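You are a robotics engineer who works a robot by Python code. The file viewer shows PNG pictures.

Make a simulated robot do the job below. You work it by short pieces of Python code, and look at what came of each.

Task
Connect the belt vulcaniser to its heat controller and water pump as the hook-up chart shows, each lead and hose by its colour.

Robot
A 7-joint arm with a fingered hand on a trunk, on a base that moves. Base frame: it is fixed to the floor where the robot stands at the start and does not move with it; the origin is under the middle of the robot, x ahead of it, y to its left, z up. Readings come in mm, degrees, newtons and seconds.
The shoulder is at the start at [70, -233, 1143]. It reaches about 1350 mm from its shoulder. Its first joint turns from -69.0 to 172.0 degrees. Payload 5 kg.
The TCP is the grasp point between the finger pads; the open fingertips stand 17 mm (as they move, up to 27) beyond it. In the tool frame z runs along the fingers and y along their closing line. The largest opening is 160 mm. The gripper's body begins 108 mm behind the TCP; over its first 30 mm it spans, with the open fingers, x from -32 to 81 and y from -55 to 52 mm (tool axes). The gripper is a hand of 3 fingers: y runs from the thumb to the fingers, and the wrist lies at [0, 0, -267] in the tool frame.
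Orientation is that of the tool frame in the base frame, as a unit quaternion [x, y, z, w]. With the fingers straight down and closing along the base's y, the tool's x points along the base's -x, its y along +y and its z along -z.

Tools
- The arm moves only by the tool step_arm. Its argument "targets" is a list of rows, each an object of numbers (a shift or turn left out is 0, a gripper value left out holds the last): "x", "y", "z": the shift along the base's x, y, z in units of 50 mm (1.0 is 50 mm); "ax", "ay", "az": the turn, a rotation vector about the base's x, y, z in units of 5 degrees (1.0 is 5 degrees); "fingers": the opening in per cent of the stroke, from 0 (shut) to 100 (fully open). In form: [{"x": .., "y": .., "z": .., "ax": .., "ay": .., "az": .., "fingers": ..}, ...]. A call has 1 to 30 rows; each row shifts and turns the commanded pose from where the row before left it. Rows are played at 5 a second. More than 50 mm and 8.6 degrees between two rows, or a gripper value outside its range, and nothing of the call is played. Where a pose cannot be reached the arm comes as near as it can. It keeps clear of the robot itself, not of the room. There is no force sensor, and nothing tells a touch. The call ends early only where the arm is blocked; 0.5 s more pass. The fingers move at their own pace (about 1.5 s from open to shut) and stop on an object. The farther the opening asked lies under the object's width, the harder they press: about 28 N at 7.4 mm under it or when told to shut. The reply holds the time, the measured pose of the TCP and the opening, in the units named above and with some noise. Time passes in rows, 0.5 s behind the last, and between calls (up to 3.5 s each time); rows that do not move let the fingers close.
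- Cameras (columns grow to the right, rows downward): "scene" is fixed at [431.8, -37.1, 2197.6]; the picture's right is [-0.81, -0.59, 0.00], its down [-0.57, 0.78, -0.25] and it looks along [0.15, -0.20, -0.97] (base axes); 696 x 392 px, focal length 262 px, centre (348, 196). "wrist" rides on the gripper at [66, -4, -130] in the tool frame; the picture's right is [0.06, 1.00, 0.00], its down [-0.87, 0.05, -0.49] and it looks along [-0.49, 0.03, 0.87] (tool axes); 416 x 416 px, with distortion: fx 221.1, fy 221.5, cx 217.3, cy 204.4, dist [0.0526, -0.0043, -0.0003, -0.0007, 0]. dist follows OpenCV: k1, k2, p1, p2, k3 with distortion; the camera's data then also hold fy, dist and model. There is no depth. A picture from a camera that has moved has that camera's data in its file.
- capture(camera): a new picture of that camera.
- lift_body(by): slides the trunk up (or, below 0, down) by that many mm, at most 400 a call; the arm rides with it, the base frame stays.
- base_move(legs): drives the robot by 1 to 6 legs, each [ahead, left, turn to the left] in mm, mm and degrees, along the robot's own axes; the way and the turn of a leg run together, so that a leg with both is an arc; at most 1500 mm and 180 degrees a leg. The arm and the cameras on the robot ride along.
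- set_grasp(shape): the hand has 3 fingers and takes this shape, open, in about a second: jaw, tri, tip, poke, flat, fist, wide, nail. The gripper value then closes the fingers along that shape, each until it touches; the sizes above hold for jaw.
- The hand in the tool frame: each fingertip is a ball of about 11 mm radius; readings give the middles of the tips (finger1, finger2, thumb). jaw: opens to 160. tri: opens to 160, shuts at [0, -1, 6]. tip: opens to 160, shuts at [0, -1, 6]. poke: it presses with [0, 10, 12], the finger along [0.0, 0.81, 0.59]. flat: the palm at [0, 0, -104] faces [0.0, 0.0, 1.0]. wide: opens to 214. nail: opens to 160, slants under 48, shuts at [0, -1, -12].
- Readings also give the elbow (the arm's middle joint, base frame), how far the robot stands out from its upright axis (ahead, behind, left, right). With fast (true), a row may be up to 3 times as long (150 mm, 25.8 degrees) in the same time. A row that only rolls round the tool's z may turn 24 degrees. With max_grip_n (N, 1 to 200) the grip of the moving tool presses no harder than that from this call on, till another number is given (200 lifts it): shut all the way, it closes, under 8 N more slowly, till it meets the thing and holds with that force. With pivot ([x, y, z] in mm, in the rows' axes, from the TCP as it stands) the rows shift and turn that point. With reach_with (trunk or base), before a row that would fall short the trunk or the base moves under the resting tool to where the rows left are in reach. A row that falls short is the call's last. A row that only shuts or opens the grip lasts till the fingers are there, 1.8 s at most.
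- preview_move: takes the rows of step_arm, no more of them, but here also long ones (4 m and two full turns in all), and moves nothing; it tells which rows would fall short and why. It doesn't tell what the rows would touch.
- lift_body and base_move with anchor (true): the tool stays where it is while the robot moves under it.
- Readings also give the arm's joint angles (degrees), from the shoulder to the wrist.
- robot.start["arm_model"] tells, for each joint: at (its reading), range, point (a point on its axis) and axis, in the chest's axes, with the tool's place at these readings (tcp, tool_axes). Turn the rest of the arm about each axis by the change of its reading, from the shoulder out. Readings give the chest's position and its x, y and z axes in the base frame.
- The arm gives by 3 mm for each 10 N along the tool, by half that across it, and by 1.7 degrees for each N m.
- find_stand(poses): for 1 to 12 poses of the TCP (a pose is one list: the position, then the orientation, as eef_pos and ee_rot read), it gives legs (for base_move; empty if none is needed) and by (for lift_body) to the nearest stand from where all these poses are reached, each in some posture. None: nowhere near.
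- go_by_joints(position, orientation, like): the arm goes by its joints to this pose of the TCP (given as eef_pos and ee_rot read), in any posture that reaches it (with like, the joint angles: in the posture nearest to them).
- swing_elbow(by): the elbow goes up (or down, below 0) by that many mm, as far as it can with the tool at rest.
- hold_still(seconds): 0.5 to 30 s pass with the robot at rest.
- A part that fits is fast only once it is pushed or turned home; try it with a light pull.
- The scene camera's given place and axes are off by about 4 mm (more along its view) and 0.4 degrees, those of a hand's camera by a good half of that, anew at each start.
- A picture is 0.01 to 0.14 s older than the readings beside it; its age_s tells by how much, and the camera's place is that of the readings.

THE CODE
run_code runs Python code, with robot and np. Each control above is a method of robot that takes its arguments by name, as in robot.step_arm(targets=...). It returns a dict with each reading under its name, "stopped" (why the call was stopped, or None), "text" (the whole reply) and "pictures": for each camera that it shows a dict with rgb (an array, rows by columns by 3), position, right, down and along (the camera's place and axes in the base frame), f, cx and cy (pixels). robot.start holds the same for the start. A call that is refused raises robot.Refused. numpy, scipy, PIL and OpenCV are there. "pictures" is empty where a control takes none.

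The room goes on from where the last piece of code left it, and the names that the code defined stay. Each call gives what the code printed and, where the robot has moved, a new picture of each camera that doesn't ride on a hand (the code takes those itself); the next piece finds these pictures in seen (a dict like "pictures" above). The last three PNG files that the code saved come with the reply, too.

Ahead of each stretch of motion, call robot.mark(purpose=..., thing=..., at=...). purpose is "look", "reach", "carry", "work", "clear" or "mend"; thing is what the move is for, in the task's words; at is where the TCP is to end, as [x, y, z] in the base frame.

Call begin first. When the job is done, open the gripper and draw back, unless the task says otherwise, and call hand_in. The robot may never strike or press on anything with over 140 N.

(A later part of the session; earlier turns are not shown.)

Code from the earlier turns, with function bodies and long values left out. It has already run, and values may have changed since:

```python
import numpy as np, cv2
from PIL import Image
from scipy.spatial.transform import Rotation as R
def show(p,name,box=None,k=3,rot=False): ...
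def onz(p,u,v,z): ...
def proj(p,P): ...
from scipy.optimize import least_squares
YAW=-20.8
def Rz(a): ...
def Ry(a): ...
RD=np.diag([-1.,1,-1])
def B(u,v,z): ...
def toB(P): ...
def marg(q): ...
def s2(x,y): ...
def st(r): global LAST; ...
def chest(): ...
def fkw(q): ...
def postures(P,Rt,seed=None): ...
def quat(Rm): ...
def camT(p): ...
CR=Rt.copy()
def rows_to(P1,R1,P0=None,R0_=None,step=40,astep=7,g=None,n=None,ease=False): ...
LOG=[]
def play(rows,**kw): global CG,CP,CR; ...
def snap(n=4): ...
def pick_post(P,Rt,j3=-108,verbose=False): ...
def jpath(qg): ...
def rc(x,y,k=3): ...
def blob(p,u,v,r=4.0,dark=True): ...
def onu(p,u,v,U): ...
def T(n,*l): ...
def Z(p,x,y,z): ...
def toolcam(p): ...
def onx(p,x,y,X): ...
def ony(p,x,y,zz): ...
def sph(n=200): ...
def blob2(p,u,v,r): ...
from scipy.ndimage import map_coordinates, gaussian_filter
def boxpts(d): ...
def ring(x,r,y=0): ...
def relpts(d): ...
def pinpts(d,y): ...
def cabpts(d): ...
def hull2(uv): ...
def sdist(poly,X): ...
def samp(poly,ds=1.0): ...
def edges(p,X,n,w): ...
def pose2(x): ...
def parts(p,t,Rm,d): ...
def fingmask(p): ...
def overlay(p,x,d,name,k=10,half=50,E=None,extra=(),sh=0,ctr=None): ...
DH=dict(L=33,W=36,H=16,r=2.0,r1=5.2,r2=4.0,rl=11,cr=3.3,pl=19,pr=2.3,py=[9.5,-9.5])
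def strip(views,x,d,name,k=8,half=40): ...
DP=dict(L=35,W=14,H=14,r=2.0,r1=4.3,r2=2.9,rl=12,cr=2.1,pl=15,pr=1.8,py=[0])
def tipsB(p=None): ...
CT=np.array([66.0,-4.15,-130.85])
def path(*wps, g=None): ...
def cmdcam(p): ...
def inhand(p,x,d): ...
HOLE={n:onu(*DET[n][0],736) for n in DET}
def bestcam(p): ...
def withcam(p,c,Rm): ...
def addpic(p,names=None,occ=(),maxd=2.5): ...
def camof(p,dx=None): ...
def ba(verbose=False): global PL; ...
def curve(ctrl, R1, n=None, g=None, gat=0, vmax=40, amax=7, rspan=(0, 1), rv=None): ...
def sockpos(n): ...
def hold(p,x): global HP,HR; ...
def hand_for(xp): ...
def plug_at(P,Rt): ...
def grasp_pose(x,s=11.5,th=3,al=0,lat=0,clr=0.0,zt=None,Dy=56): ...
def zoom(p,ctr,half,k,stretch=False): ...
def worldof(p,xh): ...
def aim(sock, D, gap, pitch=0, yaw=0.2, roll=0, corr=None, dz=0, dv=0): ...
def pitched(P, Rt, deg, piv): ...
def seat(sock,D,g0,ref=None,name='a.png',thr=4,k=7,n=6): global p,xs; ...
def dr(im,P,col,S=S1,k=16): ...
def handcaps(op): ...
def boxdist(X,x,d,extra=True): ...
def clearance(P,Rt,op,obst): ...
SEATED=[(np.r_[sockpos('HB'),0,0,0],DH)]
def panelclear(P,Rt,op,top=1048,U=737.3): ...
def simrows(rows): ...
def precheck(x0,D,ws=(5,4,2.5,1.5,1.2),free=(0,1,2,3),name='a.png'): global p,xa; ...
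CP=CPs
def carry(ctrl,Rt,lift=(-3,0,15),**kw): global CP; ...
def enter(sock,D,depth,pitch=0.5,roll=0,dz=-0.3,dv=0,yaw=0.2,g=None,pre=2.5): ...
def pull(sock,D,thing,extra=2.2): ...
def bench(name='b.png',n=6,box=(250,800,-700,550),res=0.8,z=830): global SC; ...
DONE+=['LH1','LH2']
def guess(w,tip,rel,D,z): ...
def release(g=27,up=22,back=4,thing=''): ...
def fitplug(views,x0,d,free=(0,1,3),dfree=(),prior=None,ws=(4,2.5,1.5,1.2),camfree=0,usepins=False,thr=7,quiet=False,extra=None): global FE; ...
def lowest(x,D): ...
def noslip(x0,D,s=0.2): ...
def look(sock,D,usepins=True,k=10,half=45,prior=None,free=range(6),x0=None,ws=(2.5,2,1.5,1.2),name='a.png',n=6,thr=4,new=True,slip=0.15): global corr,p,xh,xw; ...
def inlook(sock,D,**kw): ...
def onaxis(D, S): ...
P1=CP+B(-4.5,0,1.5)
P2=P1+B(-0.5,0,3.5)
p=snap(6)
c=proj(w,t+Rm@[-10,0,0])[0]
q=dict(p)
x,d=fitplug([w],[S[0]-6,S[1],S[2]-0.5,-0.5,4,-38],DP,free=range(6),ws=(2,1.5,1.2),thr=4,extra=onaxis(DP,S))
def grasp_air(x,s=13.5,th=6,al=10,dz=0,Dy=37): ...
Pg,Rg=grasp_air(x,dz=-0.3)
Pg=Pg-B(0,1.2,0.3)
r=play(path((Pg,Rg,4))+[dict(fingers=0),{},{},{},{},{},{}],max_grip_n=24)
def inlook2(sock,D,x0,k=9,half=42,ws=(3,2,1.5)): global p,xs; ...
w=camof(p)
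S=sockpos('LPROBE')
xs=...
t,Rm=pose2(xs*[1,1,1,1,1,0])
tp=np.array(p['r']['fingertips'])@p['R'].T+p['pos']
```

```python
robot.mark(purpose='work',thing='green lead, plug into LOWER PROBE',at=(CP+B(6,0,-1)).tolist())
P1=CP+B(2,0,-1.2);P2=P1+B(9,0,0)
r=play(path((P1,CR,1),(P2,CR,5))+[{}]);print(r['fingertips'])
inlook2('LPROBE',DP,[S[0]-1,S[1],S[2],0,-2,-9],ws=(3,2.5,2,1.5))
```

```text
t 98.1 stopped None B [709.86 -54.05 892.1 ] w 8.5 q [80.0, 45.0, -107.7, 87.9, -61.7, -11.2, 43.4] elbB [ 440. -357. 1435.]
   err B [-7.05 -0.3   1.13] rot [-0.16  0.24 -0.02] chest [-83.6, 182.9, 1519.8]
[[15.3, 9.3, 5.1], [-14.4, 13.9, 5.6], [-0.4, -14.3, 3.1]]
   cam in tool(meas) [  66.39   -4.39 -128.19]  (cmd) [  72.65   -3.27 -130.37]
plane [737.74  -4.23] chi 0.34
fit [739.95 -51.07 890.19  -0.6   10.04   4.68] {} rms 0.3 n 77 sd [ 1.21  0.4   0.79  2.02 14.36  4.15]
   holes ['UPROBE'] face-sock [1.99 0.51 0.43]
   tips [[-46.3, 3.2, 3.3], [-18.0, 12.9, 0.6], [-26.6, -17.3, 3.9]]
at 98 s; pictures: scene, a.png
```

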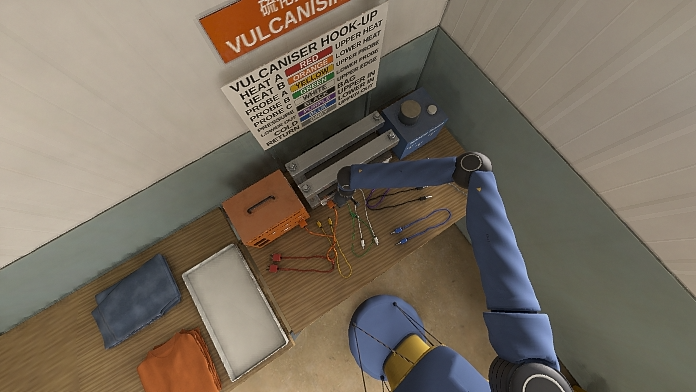

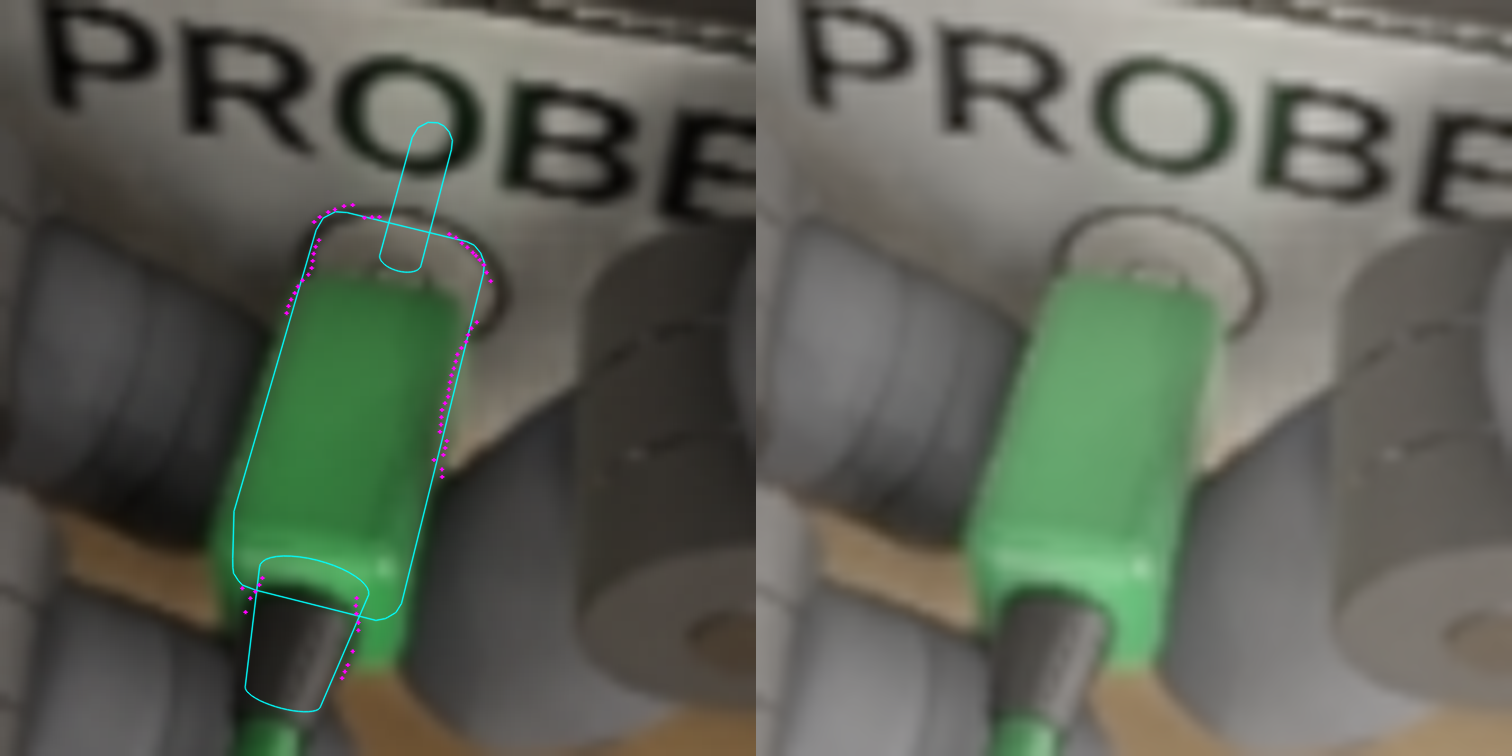

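```python
w=camof(p);S=sockpos('LPROBE')
xs,d=fitplug([w],[S[0]-6,S[1],S[2],-2,-2,-5],DP,free=range(6),ws=(2.5,2,1.5),thr=4,extra=onaxis(DP,S));print(xs[:3]-S)
def push_pose(S,gap,D,th=3,delta=6.3,lat=15.0):
    # thumb and front finger side by side behind the plug's back edges
    Dy=np.sqrt((2*lat+1.2)**2-15.1**2);al=np.degrees(np.arctan2(15.1,Dy))
    F2=np.array([-15.1,Dy/2-0.6,6.2]);Tm=np.array([0,-Dy/2-0.6,4.6])
    Rt=Rz(YAW+0.2)@Ry(-th)@Rz(al)@RD
    mid=Rt@(F2*11.7+Tm*10.5)/22.2
    return B(S[0]-gap-D['L']-delta,S[1],S[2])-mid,Rt
Pp,Rp_=push_pose(S,6,DP);print(toB(Pp),toB(CP),np.degrees(R.from_matrix(Rp_@CR.T).magnitude()))
robot.mark(purpose='mend',thing='green lead, plug half in LOWER PROBE: new grip behind it',at=Pp.tolist())
P1=CP+B(-6,0,0.5)
r=play(path((P1,CR,2))+[dict(fingers=15),{}]+rows_to(Pp,Rp_,P1,CR,n=4));print(r['fingertips'])
inlook2('LPROBE',DP,[S[0]-6,S[1],S[2],0,2,-8],half=46,k=8)
```

```text
fit [732.71 -51.06 889.88   1.06  -3.95   0.89] {} rms 0.27 n 88 sd [0.49 0.17 0.38 0.45 0.99 2.01]
[-5.25  0.52  0.11]
[689.3  -55.58 894.84] [716.91 -53.75 890.97] 19.930802094851558
t 100.9 stopped None B [689.94 -54.55 895.4 ] w 22.0 q [82.0, 45.2, -110.5, 89.7, -61.9, -8.2, 25.4] elbB [ 443. -359. 1452.]
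   err B [0.64 1.03 0.56] rot [ 0.16 -0.08  0.15] chest [-81.6, 182.1, 1522.7]
[[14.9, 23.3, 6.6], [-14.9, 23.3, 6.8], [-0.6, -24.1, 5.5]]
   cam in tool(meas) [  66.31   -3.45 -130.71]  (cmd) [  65.56   -3.27 -131.06]
plane [737.78  -4.15] chi 0.34
fit [731.82 -51.76 889.22   1.1    1.43   1.37] {} rms 0.2 n 171 sd [0.45 0.14 0.36 0.4  1.17 1.14]
   holes ['UPROBE', 'UH1'] face-sock [-6.17 -0.22 -0.48]
   tips [[-65.7, 11.5, -0.0], [-39.4, 25.6, 0.5], [-29.7, -22.9, 2.0]]
at 101 s; pictures: scene, a.png
```

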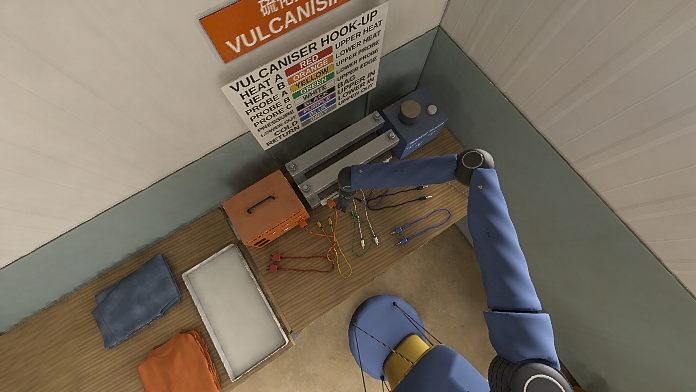

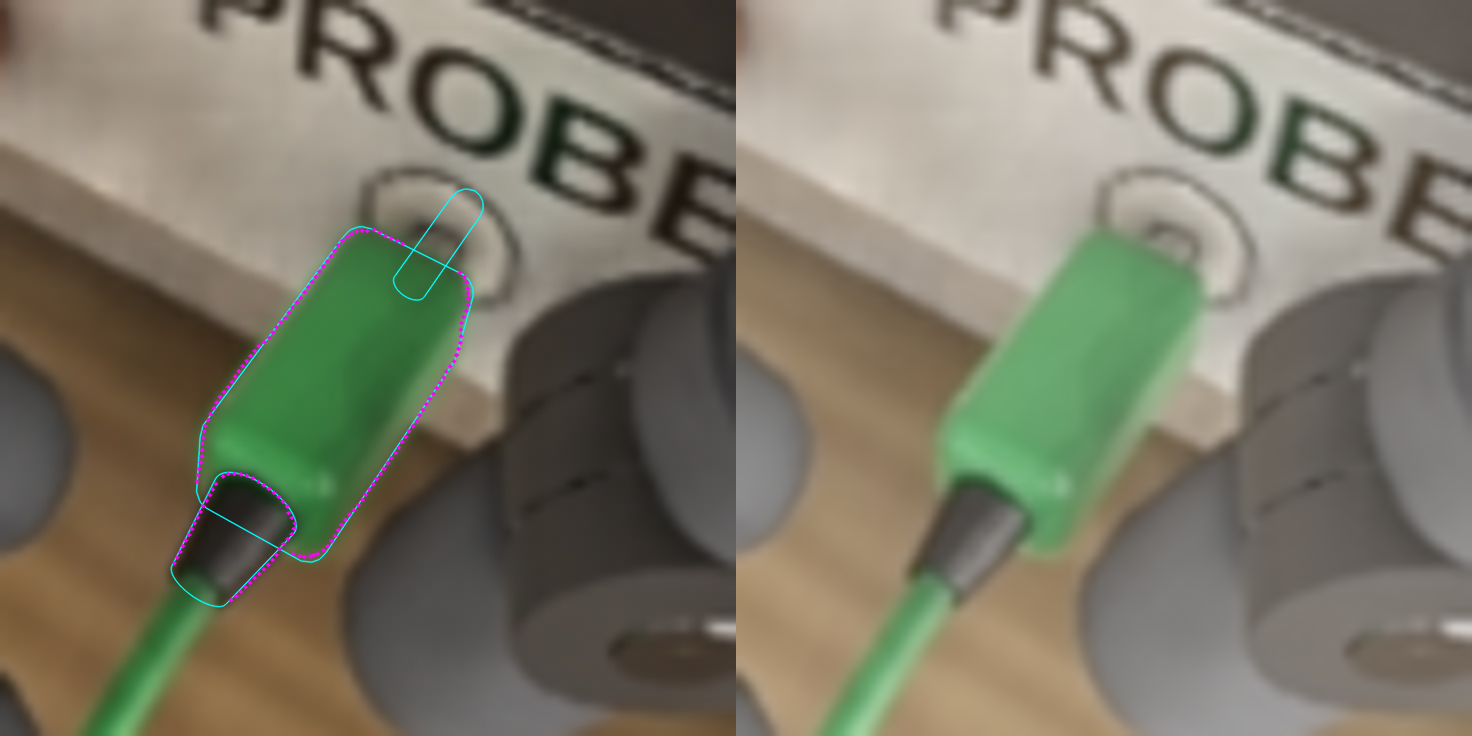

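```python
P1=CP+B(-1.2,-1.5,-1.0)
r=play(path((P1,CR,1))+[dict(fingers=0),{},{},{},{},{}],max_grip_n=20);print(r['fingertips'])
inlook2('LPROBE',DP,xs,half=46,k=8)
```

```text
t 103.1 stopped None B [687.02 -55.88 895.4 ] w 0.1 q [81.9, 45.4, -110.5, 89.9, -61.8, -8.3, 25.3] elbB [ 440. -357. 1451.]
   err B [-1.08  1.2   1.56] rot [ 0.26 -0.03  0.27] chest [-81.5, 182.4, 1522.7]
[[15.5, 5.3, 3.9], [-15.0, 10.3, 7.3], [0.6, -10.1, 4.1]]
   cam in tool(meas) [  65.63   -3.75 -129.98]  (cmd) [  66.26   -3.   -131.4 ]
plane [737.81  -4.31] chi 0.34
fit [730.97 -51.56 889.57  -1.66  -0.05   5.14] {} rms 0.19 n 67 sd [0.66 0.23 0.4  0.8  1.68 4.49]
   holes ['UPROBE'] face-sock [-7.07  0.02 -0.06]
   tips [[-59.6, -9.0, 1.0], [-35.9, 11.0, -1.0], [-38.9, -14.5, 1.9]]
at 104 s; pictures: scene, a.png
```

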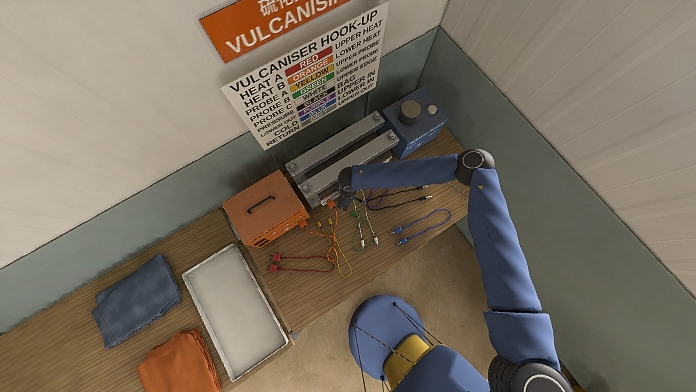

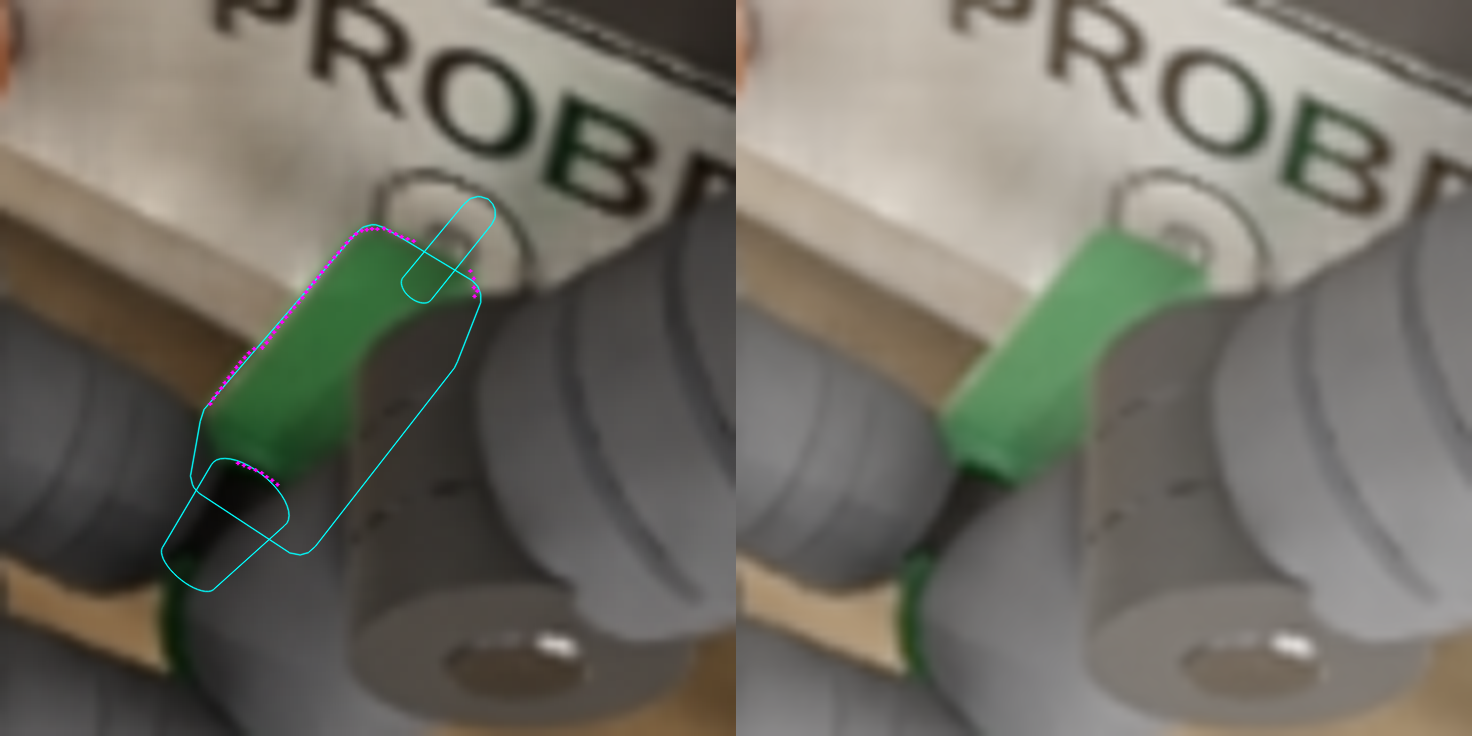

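```python
robot.mark(purpose='work',thing='green lead, plug into LOWER PROBE',at=(CP+B(8,0,0)).tolist())
r=play(rows_to(CP+B(14,-0.5,-0.5),CR,n=7)+[{}]);print(r['fingertips'])
p=snap(6);addpic(p,['UPROBE','UH1','UH2']);ba();w=camof(p);S=sockpos('LPROBE')
def show_seat(w,p,S,D,roll=0,half=46,k=8,gaps=(0,6)):
    c=proj(w,B(*(S+[-10,0,0])))[0];q=dict(p);q['f32']=255*(p['f32']/255)**0.6
    ex=[parts(w,*pose2([S[0]-g,S[1],S[2],0.2,0,roll]),D)['body'] for g in gaps[1:]]
    Image.fromarray(np.hstack([overlay(w,[S[0]-gaps[0],S[1],S[2],0.2,0,roll],D,None,k,half,None,extra=ex,ctr=c),zoom(q,c,half,k)])).save('a.png')
show_seat(w,p,S,DP)
```

```text
t 105.6 stopped None B [694.74 -55.94 895.1 ] w 0.1 q [81.8, 44.7, -110.4, 88.0, -62.0, -7.3, 23.9] elbB [ 439. -354. 1449.]
   err B [-7.36  1.64  1.76] rot [0.1  0.28 0.6 ] chest [-84.0, 184.3, 1523.0]
[[15.8, 5.4, 4.5], [-15.0, 11.4, 7.2], [0.1, -8.9, 4.6]]
   cam in tool(meas) [  66.16   -5.54 -129.64]  (cmd) [  71.23   -1.83 -131.95]
plane [737.75  -4.04] chi 0.34
at 106 s; pictures: scene, a.png
```

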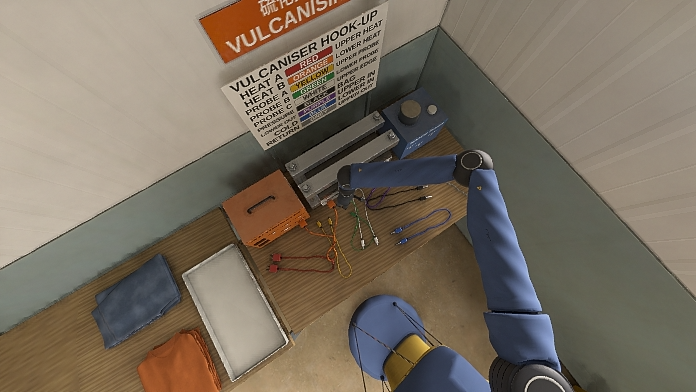

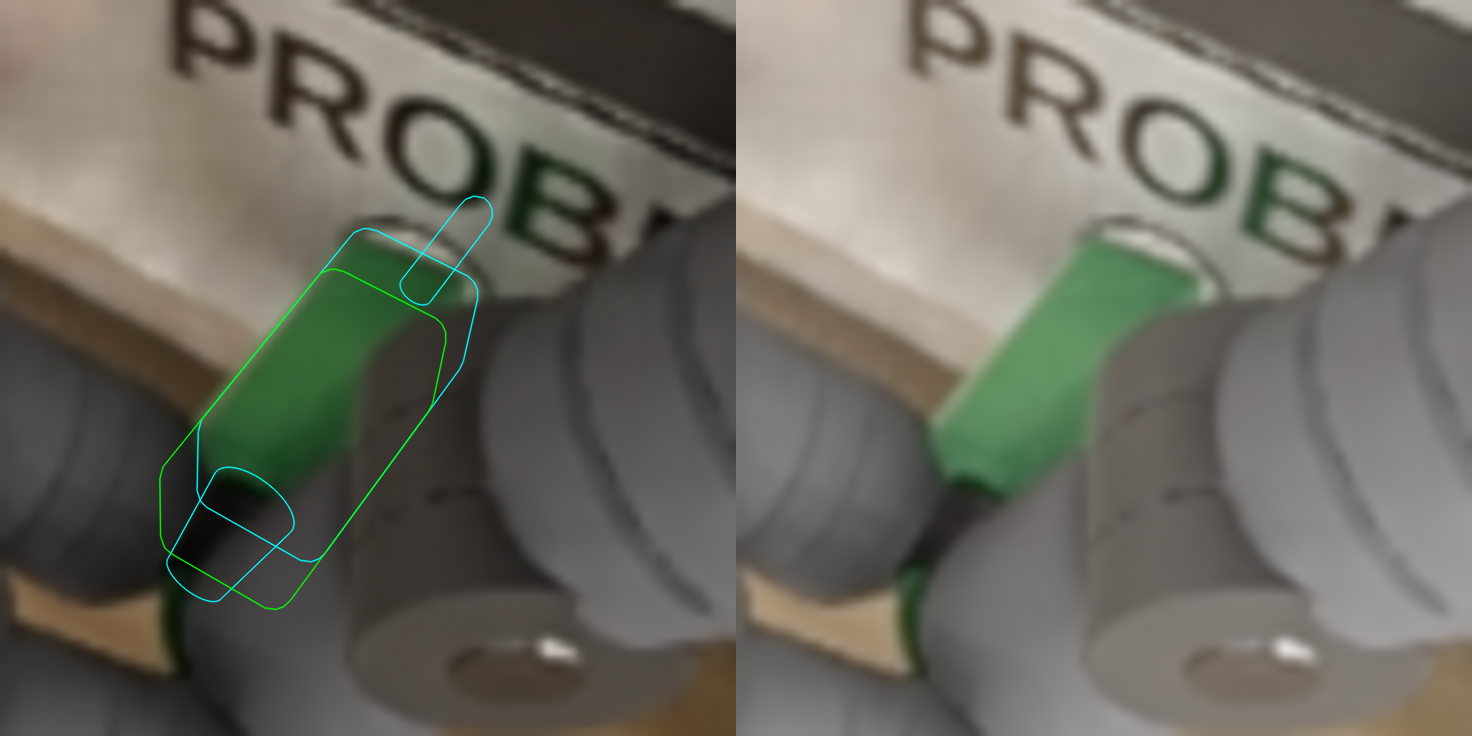

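```python
pA=p
def shift(pa,pb,ctr,hx=6,hy=6):
    # sub-pixel shift of a patch between two pictures
    ga,gb=[gaussian_filter(q['f32'],(0.6,0.6,0)) for q in (pa,pb)]
    ys,xs=np.mgrid[-hy:hy+1,-hx:hx+1];xs=xs+ctr[0];ys=ys+ctr[1]
    A=np.stack([map_coordinates(ga[...,c],[ys,xs],order=3) for c in range(3)],-1);A=(A-A.mean())/A.std()
    def f(d):
        Bq=np.stack([map_coordinates(gb[...,c],[ys+d[1],xs+d[0]],order=3) for c in range(3)],-1);return ((Bq-Bq.mean())/Bq.std()-A).ravel()
    best=min((least_squares(f,[a,b],diff_step=None) for a in (-1.5,0.01,1.5) for b in (-2,0.01,2)),key=lambda s:s.cost);return best.x
def relmove(pa,pb,S,D):
    # how far the plug moved toward the panel between two pictures: plug's back against the label above the socket
    w=camof(pa);lab=proj(w,B(*(S+[0,0,19])))[0];pl=proj(w,B(*(S+[-D['L']+1,0,D['H']/2-2])))[0]
    a=shift(pa,pb,lab,14,5);b=shift(pa,pb,pl,5,6)
    ja=proj(w,B(*(S+[1,0,19])))[0]-lab;jb=proj(w,B(*(S+[-D['L']+2,0,D['H']/2-2])))[0]-pl
    ua=a@ja/(ja@ja);ub=b@jb/(jb@jb);print('   panel moved',round(ua,2),'plug moved',round(ub,2),'plug toward panel',round(ub-ua,2))
r=play(rows_to(CP+B(2.2,0,0),CR,n=2)+[{}]);pB=snap(6);addpic(pB,['UPROBE','UH1','UH2']);relmove(pA,pB,S,DP)
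show_seat(camof(pB),pB,S,DP)
```

```text
t 106.3 stopped None B [696.87 -56.2  894.9 ] w 0.1 q [81.7, 44.6, -110.4, 87.6, -62.0, -7.1, 23.7] elbB [ 442. -353. 1447.]
   err B [-7.43  1.38  1.56] rot [0.16 0.43 0.72] chest [-84.1, 183.7, 1521.9]
   cam in tool(meas) [  66.91   -3.83 -129.57]  (cmd) [  71.94   -0.73 -131.82]
   panel moved -0.38 plug moved -0.8 plug toward panel -0.42
at 106 s; pictures: scene, a.png
```

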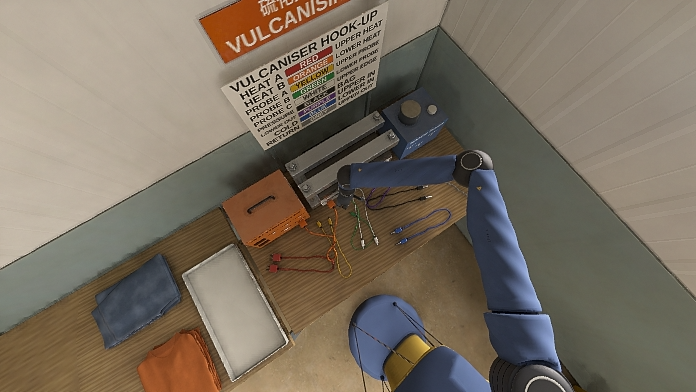

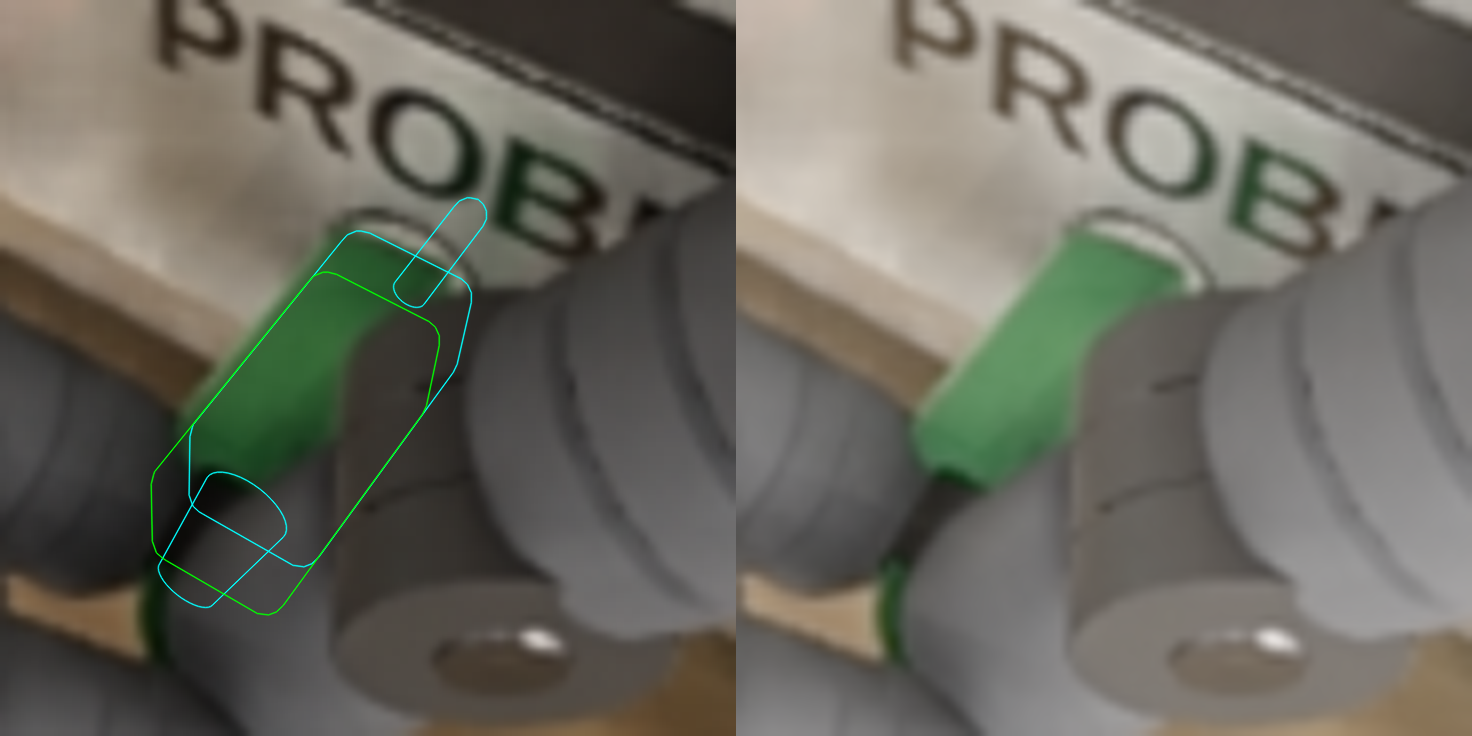

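```python
def deflect():
    # deflection along u, from the TCP reading and the camera's place together
    c,Rm=bestcam(LOG[-1]);return toB(c-(CP+CR@CT))[0]
def pull(sock,D,thing,extra=3.0,roll=0):
    global pA,pB,p
    pA=LOG[-1];S=sockpos(sock);d_=min(deflect(),0)-extra
    robot.mark(purpose='work',thing=thing,at=(CP+B(d_,0,0)).tolist())
    r=play(rows_to(CP+B(d_,0,0),CR,n=3));p=pB=snap(6)
    addpic(p,[n_ for n_ in HOLE if not n_.startswith(sock) and n_ not in DONE])
    if p['obs']: ba()
    relmove(pA,pB,sockpos(sock),D);print('   deflection now',round(deflect(),1));show_seat(camof(p),p,sockpos(sock),D,roll)
pull('LPROBE',DP,'green lead, light pull on the plug in LOWER PROBE')
bench();show(p,'w1.png',rot=True,k=2.5)
```

```text
t 107.3 stopped None B [695.87 -55.51 893.2 ] w 0.1 q [81.7, 45.1, -110.2, 88.7, -62.0, -7.9, 24.4] elbB [ 441. -359. 1450.]
   err B [ 0.54  2.07 -0.14] rot [0.1  0.02 0.49] chest [-81.5, 181.4, 1523.1]
   cam in tool(meas) [  67.89   -4.72 -130.01]  (cmd) [  66.46   -4.02 -129.78]
plane [737.74  -3.83] chi 0.36
   panel moved 1.21 plug moved 1.39 plug toward panel 0.19
   deflection now 0.7
at 107 s; pictures: scene, a.png, b.png, w1.png
```

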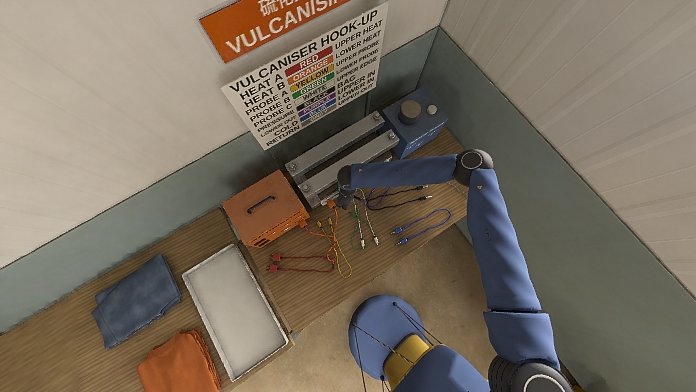

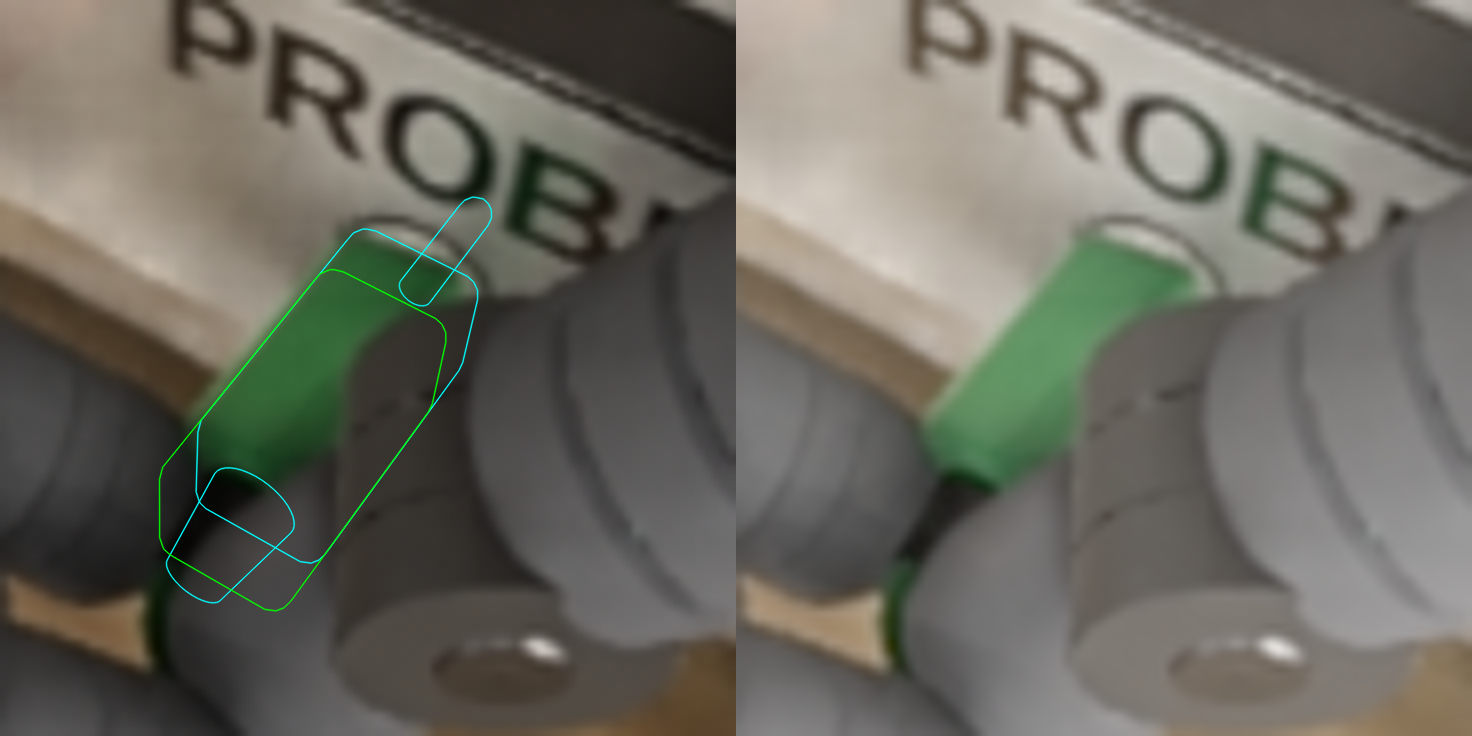

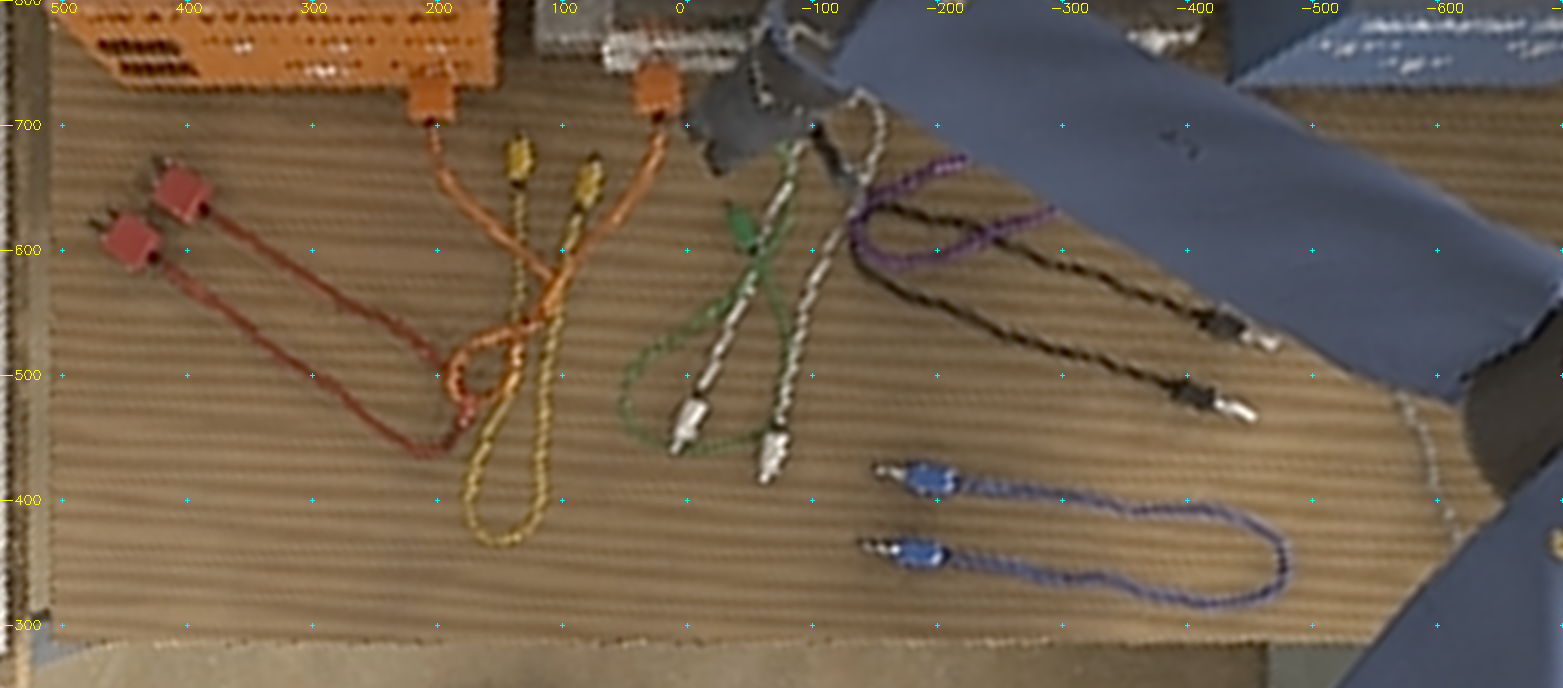

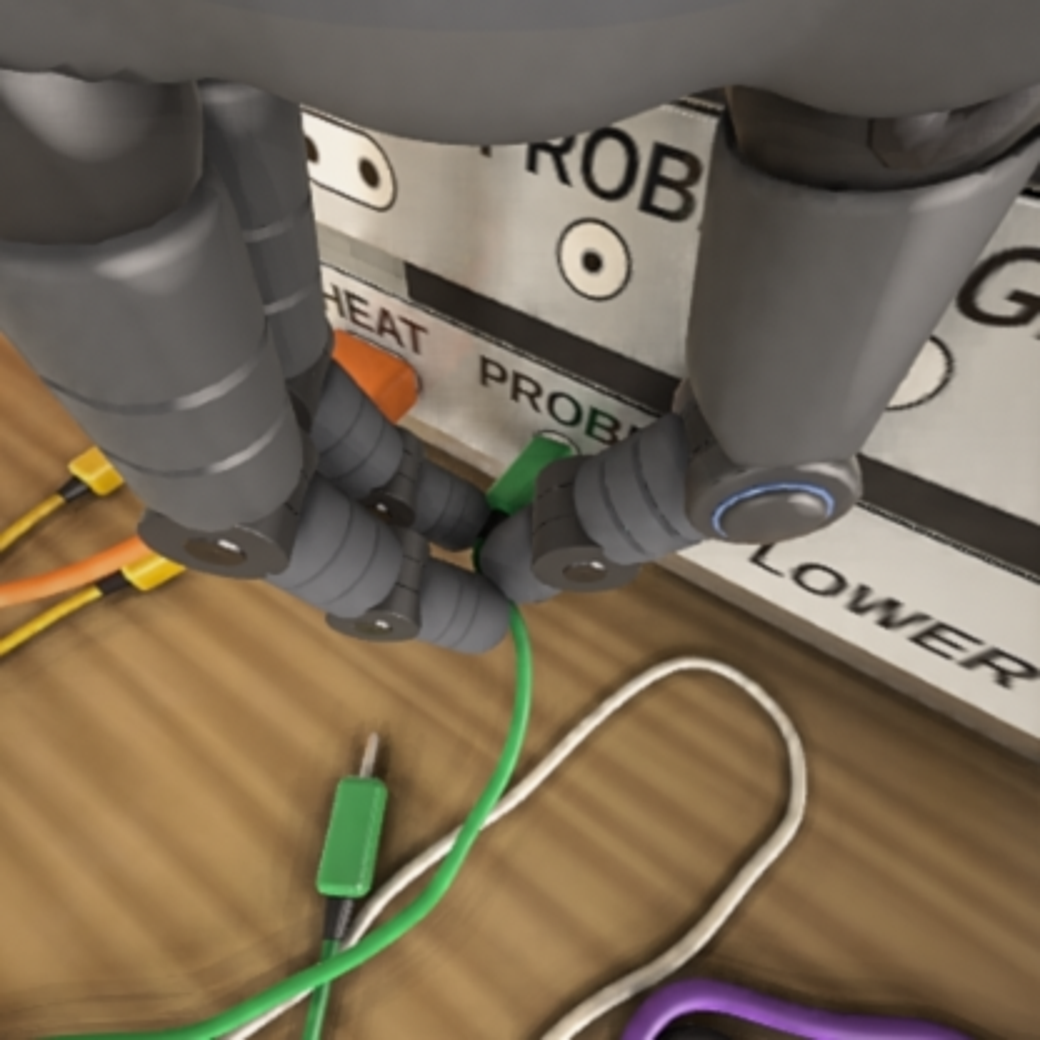

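```python
DONE+=['LPROBE'];SEATED.append((np.r_[sockpos('LPROBE'),0,0,0],DP))
# scene camera offset from the plugs known in the wrist frame
def scB(u,v): return np.array([u+2,v-8])
xr2=np.array([*(scB(645,403)+17.5*np.array([np.cos(.96),np.sin(.96)])),830.5,55,0,0])
Pg,Rg=grasp_pose(xr2,s=15.5,al=8,th=3)
Ph=Pg+pose2(xr2)[1]@np.array([-12,0,30])
release(g=18,up=18,back=6,thing='green lead, plug in LOWER PROBE')
robot.mark(purpose='reach',thing='red lead, plug for HEAT A',at=Pg.tolist())
rw=curve([CP+B(-40,20,45),B(620,300,960),Ph+[0,0,40],Ph],Rg,g=27,gat=2,vmax=45)
print(robot.preview_move(targets=rw)['text'])
r=play(rw);print(r['fingertips'])
p=snap();show(p,'w1.png',rot=True)
```

```text
t 109.4 stopped None B [689.45 -55.81 912.1 ] w 29.2 q [82.7, 45.9, -109.6, 90.9, -63.4, -8.2, 25.8] elbB [ 436. -365. 1458.]
   err B [-0.41  1.77  0.76] rot [ 0.   -0.03  0.26] chest [-81.3, 181.3, 1523.2]
every row is in reach
fingertips at the last pose, as now bent (base frame): [[700.0, 136.0, 863.0], [723.0, 157.0, 865.0], [746.0, 108.0, 865.0]]
t 112.6 stopped None B [635.67 378.07 872.3 ] w 42.8 q [79.4, 8.1, -110.3, 73.1, -63.4, -5.4, 13.7] elbB [ 511.   -8. 1408.]
   err B [0.12 1.25 2.83] rot [-0.03  0.05 -0.21] chest [-78.7, 185.1, 1526.1]
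[[14.7, 32.5, 6.4], [-15.8, 32.1, 5.4], [0.4, -33.6, 4.8]]
   cam in tool(meas) [  66.04   -3.12 -129.02]  (cmd) [  64.62   -2.48 -131.84]
at 113 s; pictures: scene, w1.png
```

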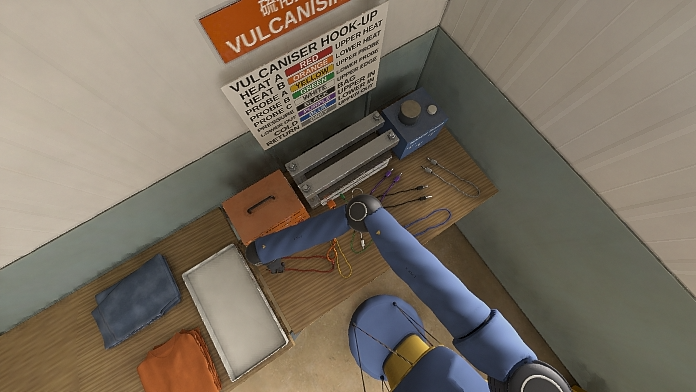

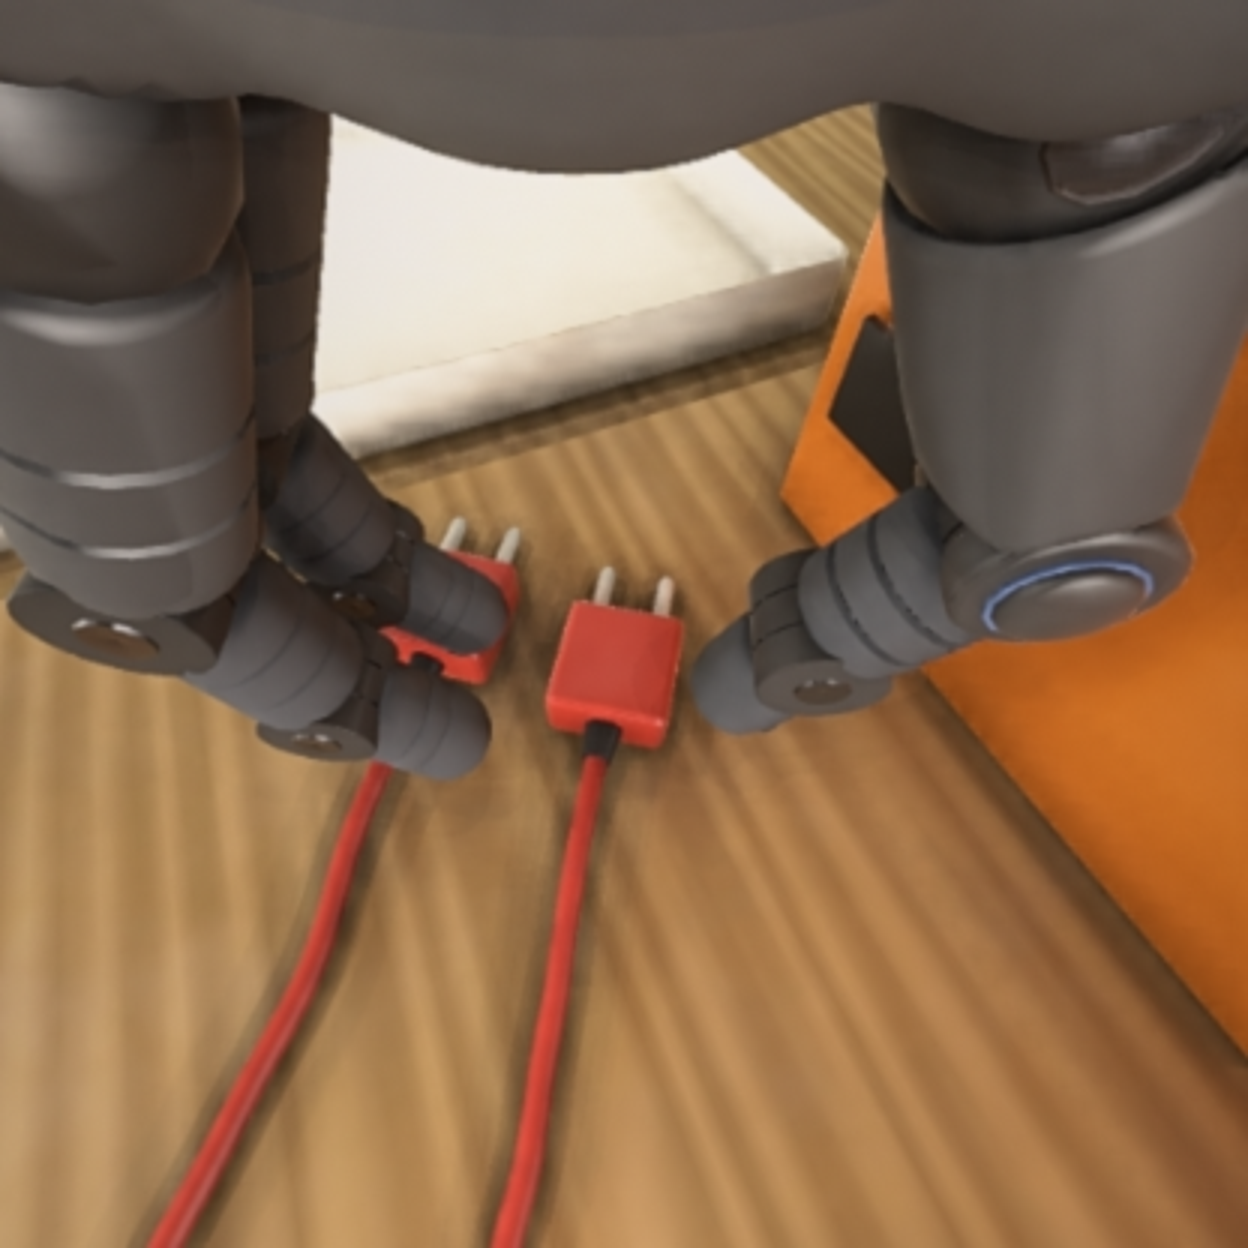

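```python
def wcam(p):
    p['c0'],p['R0']=bestcam(p);p['dx']=np.zeros(6);return camof(p)
w=wcam(p)
xr2,d=fitplug([w],guess(w,(637,572),(597,760),DH,830.5),DH,ws=(4,2.5,1.5,1.2),usepins=True);a=overlay(w,xr2,DH,None,7,50,FE[0][0])
g=xr2.copy();t_=toB(onz(w,*rc(487,523),830.5));g[:2]=t_[:2]-19*np.array([np.cos(.96),np.sin(.96)])
xr1,d=fitplug([w],g,DH,ws=(4,2.5,1.5,1.2),usepins=True);b=overlay(w,xr1,DH,None,7,50,FE[0][0])
Image.fromarray(np.hstack([a,b])).save('a.png')
t,Rm=pose2(xr2);print((pose2(xr1)[0]-t)@Rm)
for lat in (-3.5,):
  for back in (0,5,10,13,16):
    Pg,Rg=grasp_pose(xr2,s=15.5+back,al=8,th=3,lat=lat);print(lat,back,[clearance(Pg+[0,0,h],Rg,42,[(xr2,DH),(xr1,DH)]) for h in (0,6,12)],panelclear(Pg,Rg,42))
```

```text
len 64.7
fit [660.52 409.04 830.5   54.41   0.     0.  ] {} rms 0.18 n 283 sd [0.07 0.07 0.16]
fit [622.74 447.8  830.5   52.06   0.     0.  ] {} rms 0.15 n 122 sd [0.12 0.15 0.31]
[ 9.53 53.29  0.  ]
-3.5 0 [[1.0, -7.0], [1.0, -3.4], [2.6, 0.1]] (20.6, 35.5)
-3.5 5 [[1.0, -6.8], [1.0, -3.3], [2.6, 0.2]] (23.5, 38.4)
-3.5 10 [[1.0, -6.5], [1.0, -3.1], [2.6, 0.4]] (26.4, 41.3)
-3.5 13 [[1.0, -4.9], [1.0, -2.3], [2.6, 0.8]] (28.2, 43.1)
-3.5 16 [[1.0, -2.5], [1.0, -0.7], [2.6, 1.9]] (29.9, 44.8)
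at 113 s; pictures: a.png
```

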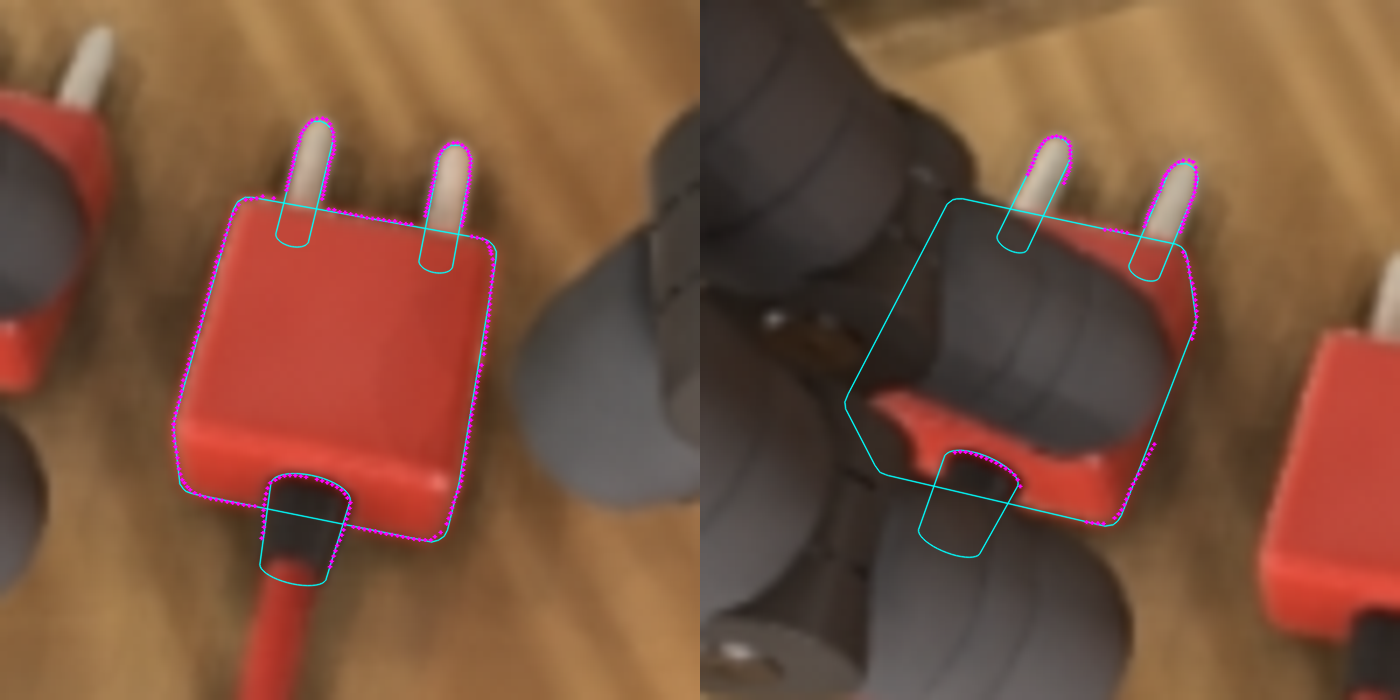

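```python
bias=B(0.3,1.0,1.8)
Pg,Rg=grasp_pose(xr2,s=15.3,al=8,th=3,lat=-3.0,clr=-0.3);Pb,_=grasp_pose(xr2,s=35,al=8,th=3,lat=-3.0,clr=0.8)
Pg=Pg-bias*[1,1,0.6];Pb=Pb-bias*[1,1,0.6]
r=play(path((Pb+[0,0,12],Rg,2),(Pb,Rg,2),(Pg,Rg,3)));print(r['fingertips'])
precheck(xr2-[0,1,1,0,0,0],DH)
```

```text
t 114.9 stopped None B [647.1  384.87 839.  ] w 43.3 q [77.1, 6.1, -110.8, 67.2, -61.8, -4.6, 11.0] elbB [ 503.    5. 1385.]
   err B [-0.84  0.95  0.91] rot [ 0.06  0.14 -0.02] chest [-79.0, 185.3, 1526.1]
[[14.7, 32.5, 6.4], [-15.8, 32.1, 5.4], [0.4, -33.6, 4.8]]
   cam in tool(meas) [  66.72   -3.7  -129.91]  (cmd) [  66.2    -2.83 -130.8 ]
fit [659.88 408.35 828.28  58.31   0.     0.  ] {} rms 0.16 n 234 sd [0.09 0.14 0.24 0.2 ]
   tips in plug frame [[-43.7, 28.7, 2.4], [-13.3, 30.5, 5.0], [-24.8, -36.2, 5.2]]
at 115 s; pictures: scene, a.png
```

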